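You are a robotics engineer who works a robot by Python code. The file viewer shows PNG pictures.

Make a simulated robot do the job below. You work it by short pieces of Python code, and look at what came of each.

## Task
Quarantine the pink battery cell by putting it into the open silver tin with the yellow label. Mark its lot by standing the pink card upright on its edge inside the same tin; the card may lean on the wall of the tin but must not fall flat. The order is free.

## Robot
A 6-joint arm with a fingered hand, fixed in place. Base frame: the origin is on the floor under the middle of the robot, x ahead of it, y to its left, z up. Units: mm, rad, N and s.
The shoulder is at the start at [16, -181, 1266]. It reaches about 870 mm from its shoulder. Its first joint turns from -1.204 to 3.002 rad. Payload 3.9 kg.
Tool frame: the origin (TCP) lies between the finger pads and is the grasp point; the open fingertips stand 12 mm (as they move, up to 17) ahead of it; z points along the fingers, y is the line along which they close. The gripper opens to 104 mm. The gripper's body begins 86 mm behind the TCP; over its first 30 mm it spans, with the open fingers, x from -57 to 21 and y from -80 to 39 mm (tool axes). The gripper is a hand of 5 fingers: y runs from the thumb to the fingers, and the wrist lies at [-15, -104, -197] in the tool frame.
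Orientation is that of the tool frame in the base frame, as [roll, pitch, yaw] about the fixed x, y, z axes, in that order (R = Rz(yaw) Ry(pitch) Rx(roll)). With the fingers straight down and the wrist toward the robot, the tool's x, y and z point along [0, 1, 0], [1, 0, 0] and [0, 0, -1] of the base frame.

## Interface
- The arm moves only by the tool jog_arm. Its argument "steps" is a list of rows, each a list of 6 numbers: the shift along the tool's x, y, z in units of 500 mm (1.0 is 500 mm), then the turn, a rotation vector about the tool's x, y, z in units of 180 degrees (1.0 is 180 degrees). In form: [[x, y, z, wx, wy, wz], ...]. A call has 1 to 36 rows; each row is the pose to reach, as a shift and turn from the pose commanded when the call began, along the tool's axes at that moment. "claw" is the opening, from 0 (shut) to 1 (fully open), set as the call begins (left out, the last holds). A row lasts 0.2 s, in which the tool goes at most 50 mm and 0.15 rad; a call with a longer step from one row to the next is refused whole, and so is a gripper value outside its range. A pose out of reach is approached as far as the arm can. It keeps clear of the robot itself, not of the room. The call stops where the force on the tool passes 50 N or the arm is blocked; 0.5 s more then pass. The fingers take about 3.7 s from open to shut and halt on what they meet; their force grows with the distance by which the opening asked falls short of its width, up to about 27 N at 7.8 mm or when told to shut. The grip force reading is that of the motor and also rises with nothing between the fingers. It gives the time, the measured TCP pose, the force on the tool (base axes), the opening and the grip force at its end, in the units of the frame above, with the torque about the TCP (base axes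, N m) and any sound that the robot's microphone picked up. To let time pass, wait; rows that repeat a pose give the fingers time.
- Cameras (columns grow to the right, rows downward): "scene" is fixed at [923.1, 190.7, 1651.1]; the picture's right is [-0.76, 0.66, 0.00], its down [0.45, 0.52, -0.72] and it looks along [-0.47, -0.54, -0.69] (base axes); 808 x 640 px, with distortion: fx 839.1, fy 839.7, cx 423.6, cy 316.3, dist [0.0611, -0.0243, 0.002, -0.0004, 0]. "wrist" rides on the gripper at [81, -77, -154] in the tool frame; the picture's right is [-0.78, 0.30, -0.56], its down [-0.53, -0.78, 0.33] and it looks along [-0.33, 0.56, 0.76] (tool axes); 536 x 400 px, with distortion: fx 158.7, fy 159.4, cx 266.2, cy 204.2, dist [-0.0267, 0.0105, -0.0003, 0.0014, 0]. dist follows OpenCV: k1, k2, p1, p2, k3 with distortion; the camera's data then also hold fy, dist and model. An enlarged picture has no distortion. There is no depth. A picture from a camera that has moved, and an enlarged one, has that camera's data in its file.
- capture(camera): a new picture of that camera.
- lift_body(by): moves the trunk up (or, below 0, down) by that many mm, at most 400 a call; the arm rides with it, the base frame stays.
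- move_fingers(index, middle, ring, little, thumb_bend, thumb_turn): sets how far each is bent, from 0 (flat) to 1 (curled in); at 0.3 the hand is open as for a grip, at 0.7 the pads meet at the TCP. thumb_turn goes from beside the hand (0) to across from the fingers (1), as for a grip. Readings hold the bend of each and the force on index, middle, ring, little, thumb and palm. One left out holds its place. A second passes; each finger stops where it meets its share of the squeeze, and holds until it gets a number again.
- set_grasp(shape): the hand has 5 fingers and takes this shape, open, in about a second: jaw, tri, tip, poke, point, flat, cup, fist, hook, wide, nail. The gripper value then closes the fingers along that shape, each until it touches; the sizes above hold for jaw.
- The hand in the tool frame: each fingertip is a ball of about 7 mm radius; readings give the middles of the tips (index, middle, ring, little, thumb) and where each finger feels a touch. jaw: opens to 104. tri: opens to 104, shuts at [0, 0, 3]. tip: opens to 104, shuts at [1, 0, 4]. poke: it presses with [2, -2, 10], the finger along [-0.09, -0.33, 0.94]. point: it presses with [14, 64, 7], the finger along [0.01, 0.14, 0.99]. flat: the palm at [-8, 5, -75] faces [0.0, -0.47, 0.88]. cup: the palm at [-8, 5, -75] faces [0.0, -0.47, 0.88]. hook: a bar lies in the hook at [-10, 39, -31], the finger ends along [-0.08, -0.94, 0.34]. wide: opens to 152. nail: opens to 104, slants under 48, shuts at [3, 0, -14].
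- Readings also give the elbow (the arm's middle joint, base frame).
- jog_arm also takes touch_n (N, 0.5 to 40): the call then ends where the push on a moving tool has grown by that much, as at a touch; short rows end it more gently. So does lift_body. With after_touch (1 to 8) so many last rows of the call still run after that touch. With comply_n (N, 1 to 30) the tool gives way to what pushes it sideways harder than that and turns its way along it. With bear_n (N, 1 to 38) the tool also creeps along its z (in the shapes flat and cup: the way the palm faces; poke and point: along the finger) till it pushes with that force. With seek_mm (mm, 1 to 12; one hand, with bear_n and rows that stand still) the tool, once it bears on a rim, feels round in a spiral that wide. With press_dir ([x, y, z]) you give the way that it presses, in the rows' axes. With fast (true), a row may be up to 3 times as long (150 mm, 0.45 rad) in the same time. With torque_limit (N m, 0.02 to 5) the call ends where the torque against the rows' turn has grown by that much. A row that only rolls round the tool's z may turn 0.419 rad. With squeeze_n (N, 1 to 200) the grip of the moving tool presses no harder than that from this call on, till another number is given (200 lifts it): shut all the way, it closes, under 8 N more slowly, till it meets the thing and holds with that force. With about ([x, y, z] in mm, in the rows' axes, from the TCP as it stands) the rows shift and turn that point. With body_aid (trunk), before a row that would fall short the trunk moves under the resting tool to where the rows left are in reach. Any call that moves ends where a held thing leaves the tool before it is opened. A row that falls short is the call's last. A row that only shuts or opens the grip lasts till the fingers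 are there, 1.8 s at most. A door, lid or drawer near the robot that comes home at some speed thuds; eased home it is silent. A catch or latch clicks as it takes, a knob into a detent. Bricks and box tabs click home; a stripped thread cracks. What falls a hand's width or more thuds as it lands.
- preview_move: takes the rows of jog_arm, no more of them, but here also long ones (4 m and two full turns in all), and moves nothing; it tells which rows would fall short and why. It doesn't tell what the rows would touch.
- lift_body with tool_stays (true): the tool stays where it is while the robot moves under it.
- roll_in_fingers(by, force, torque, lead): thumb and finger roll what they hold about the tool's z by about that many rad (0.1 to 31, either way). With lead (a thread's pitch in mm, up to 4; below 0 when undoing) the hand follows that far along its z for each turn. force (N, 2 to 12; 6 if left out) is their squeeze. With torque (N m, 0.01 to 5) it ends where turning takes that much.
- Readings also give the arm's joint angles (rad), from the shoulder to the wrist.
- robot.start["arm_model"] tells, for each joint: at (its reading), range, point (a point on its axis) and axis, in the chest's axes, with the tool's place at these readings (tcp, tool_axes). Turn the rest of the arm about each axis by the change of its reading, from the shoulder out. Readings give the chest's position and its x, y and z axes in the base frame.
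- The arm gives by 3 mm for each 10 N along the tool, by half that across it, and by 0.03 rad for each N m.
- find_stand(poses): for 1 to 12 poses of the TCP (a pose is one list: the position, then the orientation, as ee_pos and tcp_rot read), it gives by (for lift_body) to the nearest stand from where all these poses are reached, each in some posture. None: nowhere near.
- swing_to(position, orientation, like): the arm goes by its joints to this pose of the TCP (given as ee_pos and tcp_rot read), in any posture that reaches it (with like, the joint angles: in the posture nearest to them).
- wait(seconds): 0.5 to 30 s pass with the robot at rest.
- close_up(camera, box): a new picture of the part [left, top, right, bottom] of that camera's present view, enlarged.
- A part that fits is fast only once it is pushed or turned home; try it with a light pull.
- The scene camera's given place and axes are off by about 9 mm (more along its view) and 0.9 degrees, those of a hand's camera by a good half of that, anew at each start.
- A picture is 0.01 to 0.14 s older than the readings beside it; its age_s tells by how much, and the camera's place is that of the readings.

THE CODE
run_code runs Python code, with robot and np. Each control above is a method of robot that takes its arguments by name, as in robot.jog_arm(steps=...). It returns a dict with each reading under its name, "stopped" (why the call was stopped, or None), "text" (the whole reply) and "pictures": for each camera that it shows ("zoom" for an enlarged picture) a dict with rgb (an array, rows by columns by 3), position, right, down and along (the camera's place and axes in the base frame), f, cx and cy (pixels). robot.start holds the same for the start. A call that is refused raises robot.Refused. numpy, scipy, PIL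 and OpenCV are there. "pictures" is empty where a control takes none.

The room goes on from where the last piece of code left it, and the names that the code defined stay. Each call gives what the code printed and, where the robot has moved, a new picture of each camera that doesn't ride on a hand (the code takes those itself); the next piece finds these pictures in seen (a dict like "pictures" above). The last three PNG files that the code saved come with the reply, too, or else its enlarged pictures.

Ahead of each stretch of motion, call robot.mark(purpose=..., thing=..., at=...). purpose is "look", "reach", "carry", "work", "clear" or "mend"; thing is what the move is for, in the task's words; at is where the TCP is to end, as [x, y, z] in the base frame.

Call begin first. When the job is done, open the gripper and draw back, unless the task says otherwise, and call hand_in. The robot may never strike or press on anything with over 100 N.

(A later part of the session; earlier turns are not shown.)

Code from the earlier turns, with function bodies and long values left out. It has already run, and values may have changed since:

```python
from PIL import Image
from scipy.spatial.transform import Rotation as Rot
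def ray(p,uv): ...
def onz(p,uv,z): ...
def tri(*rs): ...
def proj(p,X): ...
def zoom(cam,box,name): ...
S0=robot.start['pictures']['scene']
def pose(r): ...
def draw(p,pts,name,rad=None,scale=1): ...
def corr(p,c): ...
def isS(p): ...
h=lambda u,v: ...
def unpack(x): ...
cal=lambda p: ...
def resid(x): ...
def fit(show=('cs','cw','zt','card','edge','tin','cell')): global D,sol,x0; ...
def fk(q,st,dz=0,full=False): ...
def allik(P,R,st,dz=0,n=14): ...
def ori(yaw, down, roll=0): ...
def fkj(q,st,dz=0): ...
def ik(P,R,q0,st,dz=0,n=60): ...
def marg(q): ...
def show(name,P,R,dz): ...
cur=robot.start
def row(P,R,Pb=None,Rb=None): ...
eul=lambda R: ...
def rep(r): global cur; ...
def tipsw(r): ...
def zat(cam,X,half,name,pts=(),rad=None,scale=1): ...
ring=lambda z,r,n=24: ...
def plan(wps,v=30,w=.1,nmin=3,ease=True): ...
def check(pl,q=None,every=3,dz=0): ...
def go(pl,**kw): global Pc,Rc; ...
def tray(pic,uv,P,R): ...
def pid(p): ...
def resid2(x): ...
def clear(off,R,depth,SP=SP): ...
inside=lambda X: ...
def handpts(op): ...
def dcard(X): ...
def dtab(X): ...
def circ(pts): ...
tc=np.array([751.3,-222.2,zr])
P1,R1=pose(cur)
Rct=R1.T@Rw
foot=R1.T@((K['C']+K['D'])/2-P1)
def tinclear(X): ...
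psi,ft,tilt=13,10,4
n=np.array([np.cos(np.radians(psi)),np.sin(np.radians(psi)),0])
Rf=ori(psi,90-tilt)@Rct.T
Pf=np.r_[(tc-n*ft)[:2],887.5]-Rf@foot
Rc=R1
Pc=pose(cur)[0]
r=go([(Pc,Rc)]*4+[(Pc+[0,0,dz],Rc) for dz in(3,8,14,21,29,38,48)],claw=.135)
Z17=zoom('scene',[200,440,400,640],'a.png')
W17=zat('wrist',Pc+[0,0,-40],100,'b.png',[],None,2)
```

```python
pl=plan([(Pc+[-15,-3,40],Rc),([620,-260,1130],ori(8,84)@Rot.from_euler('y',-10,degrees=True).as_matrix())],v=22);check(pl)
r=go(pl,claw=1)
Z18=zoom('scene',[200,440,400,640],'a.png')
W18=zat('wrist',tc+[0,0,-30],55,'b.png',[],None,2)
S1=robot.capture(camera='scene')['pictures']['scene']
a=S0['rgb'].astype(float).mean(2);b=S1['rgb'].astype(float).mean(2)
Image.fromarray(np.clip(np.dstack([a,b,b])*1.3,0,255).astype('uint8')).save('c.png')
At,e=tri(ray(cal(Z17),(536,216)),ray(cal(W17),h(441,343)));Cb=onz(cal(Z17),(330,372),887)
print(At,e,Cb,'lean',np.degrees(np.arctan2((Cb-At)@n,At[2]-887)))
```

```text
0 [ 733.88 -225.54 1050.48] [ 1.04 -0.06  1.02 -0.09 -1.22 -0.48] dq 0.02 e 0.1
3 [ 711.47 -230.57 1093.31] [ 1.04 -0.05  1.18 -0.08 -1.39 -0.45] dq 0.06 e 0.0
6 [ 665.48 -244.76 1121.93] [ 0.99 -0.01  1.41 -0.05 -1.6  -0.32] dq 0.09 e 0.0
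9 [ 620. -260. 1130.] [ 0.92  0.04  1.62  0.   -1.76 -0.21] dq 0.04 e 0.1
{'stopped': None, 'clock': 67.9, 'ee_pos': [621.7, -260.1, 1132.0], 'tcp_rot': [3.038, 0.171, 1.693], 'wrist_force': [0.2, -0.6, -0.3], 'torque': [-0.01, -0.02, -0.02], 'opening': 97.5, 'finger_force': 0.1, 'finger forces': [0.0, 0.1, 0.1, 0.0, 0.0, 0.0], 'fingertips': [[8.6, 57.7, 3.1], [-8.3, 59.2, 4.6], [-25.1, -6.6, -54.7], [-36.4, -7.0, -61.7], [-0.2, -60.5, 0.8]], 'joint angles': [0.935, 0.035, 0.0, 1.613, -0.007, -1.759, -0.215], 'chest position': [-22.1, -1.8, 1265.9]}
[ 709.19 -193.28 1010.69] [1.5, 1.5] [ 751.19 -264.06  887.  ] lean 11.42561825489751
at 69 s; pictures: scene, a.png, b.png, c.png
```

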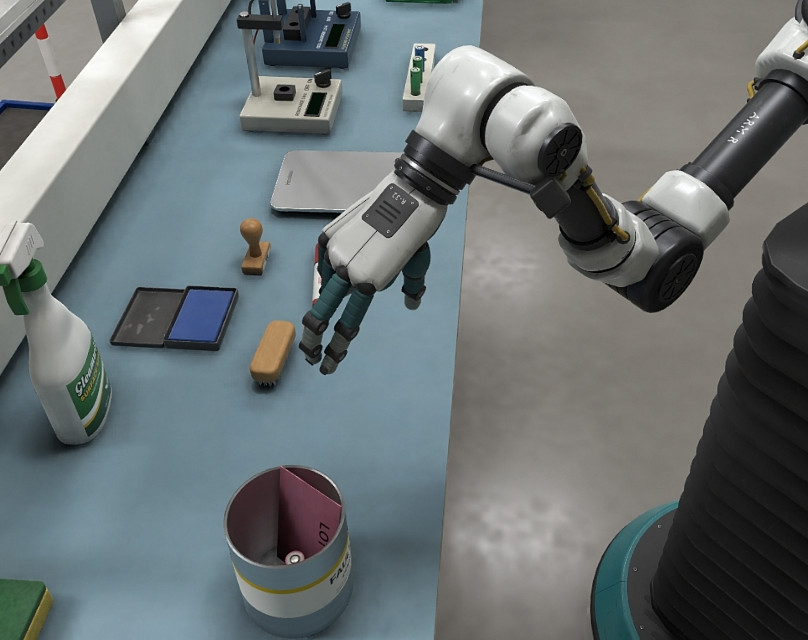

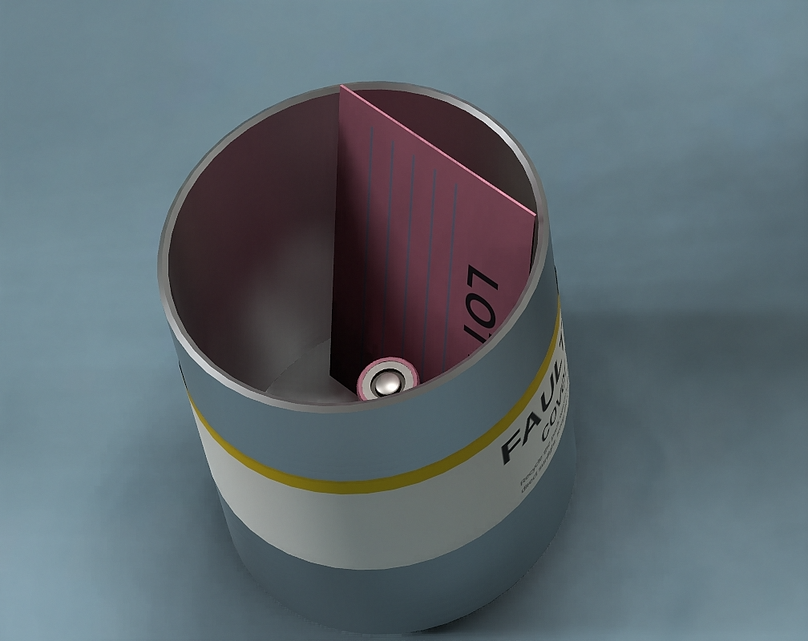

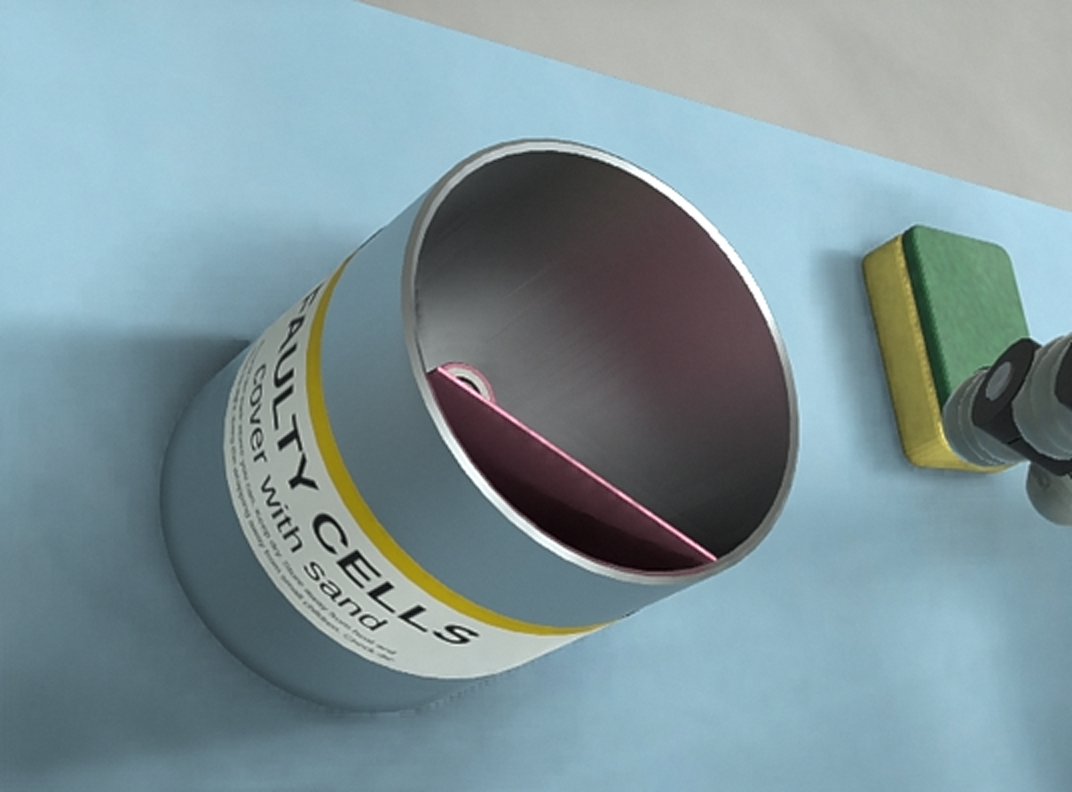

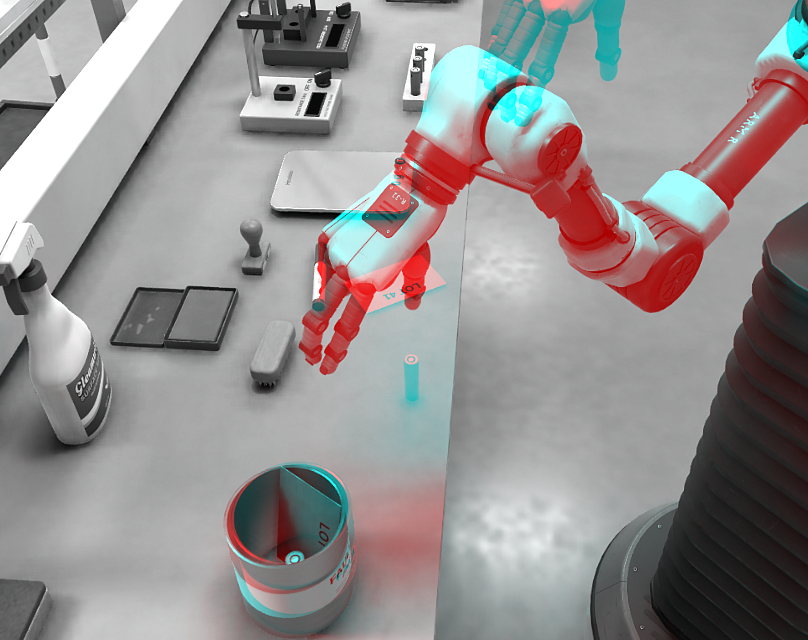

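Request:
hand_in()

```text
Handed in.
```

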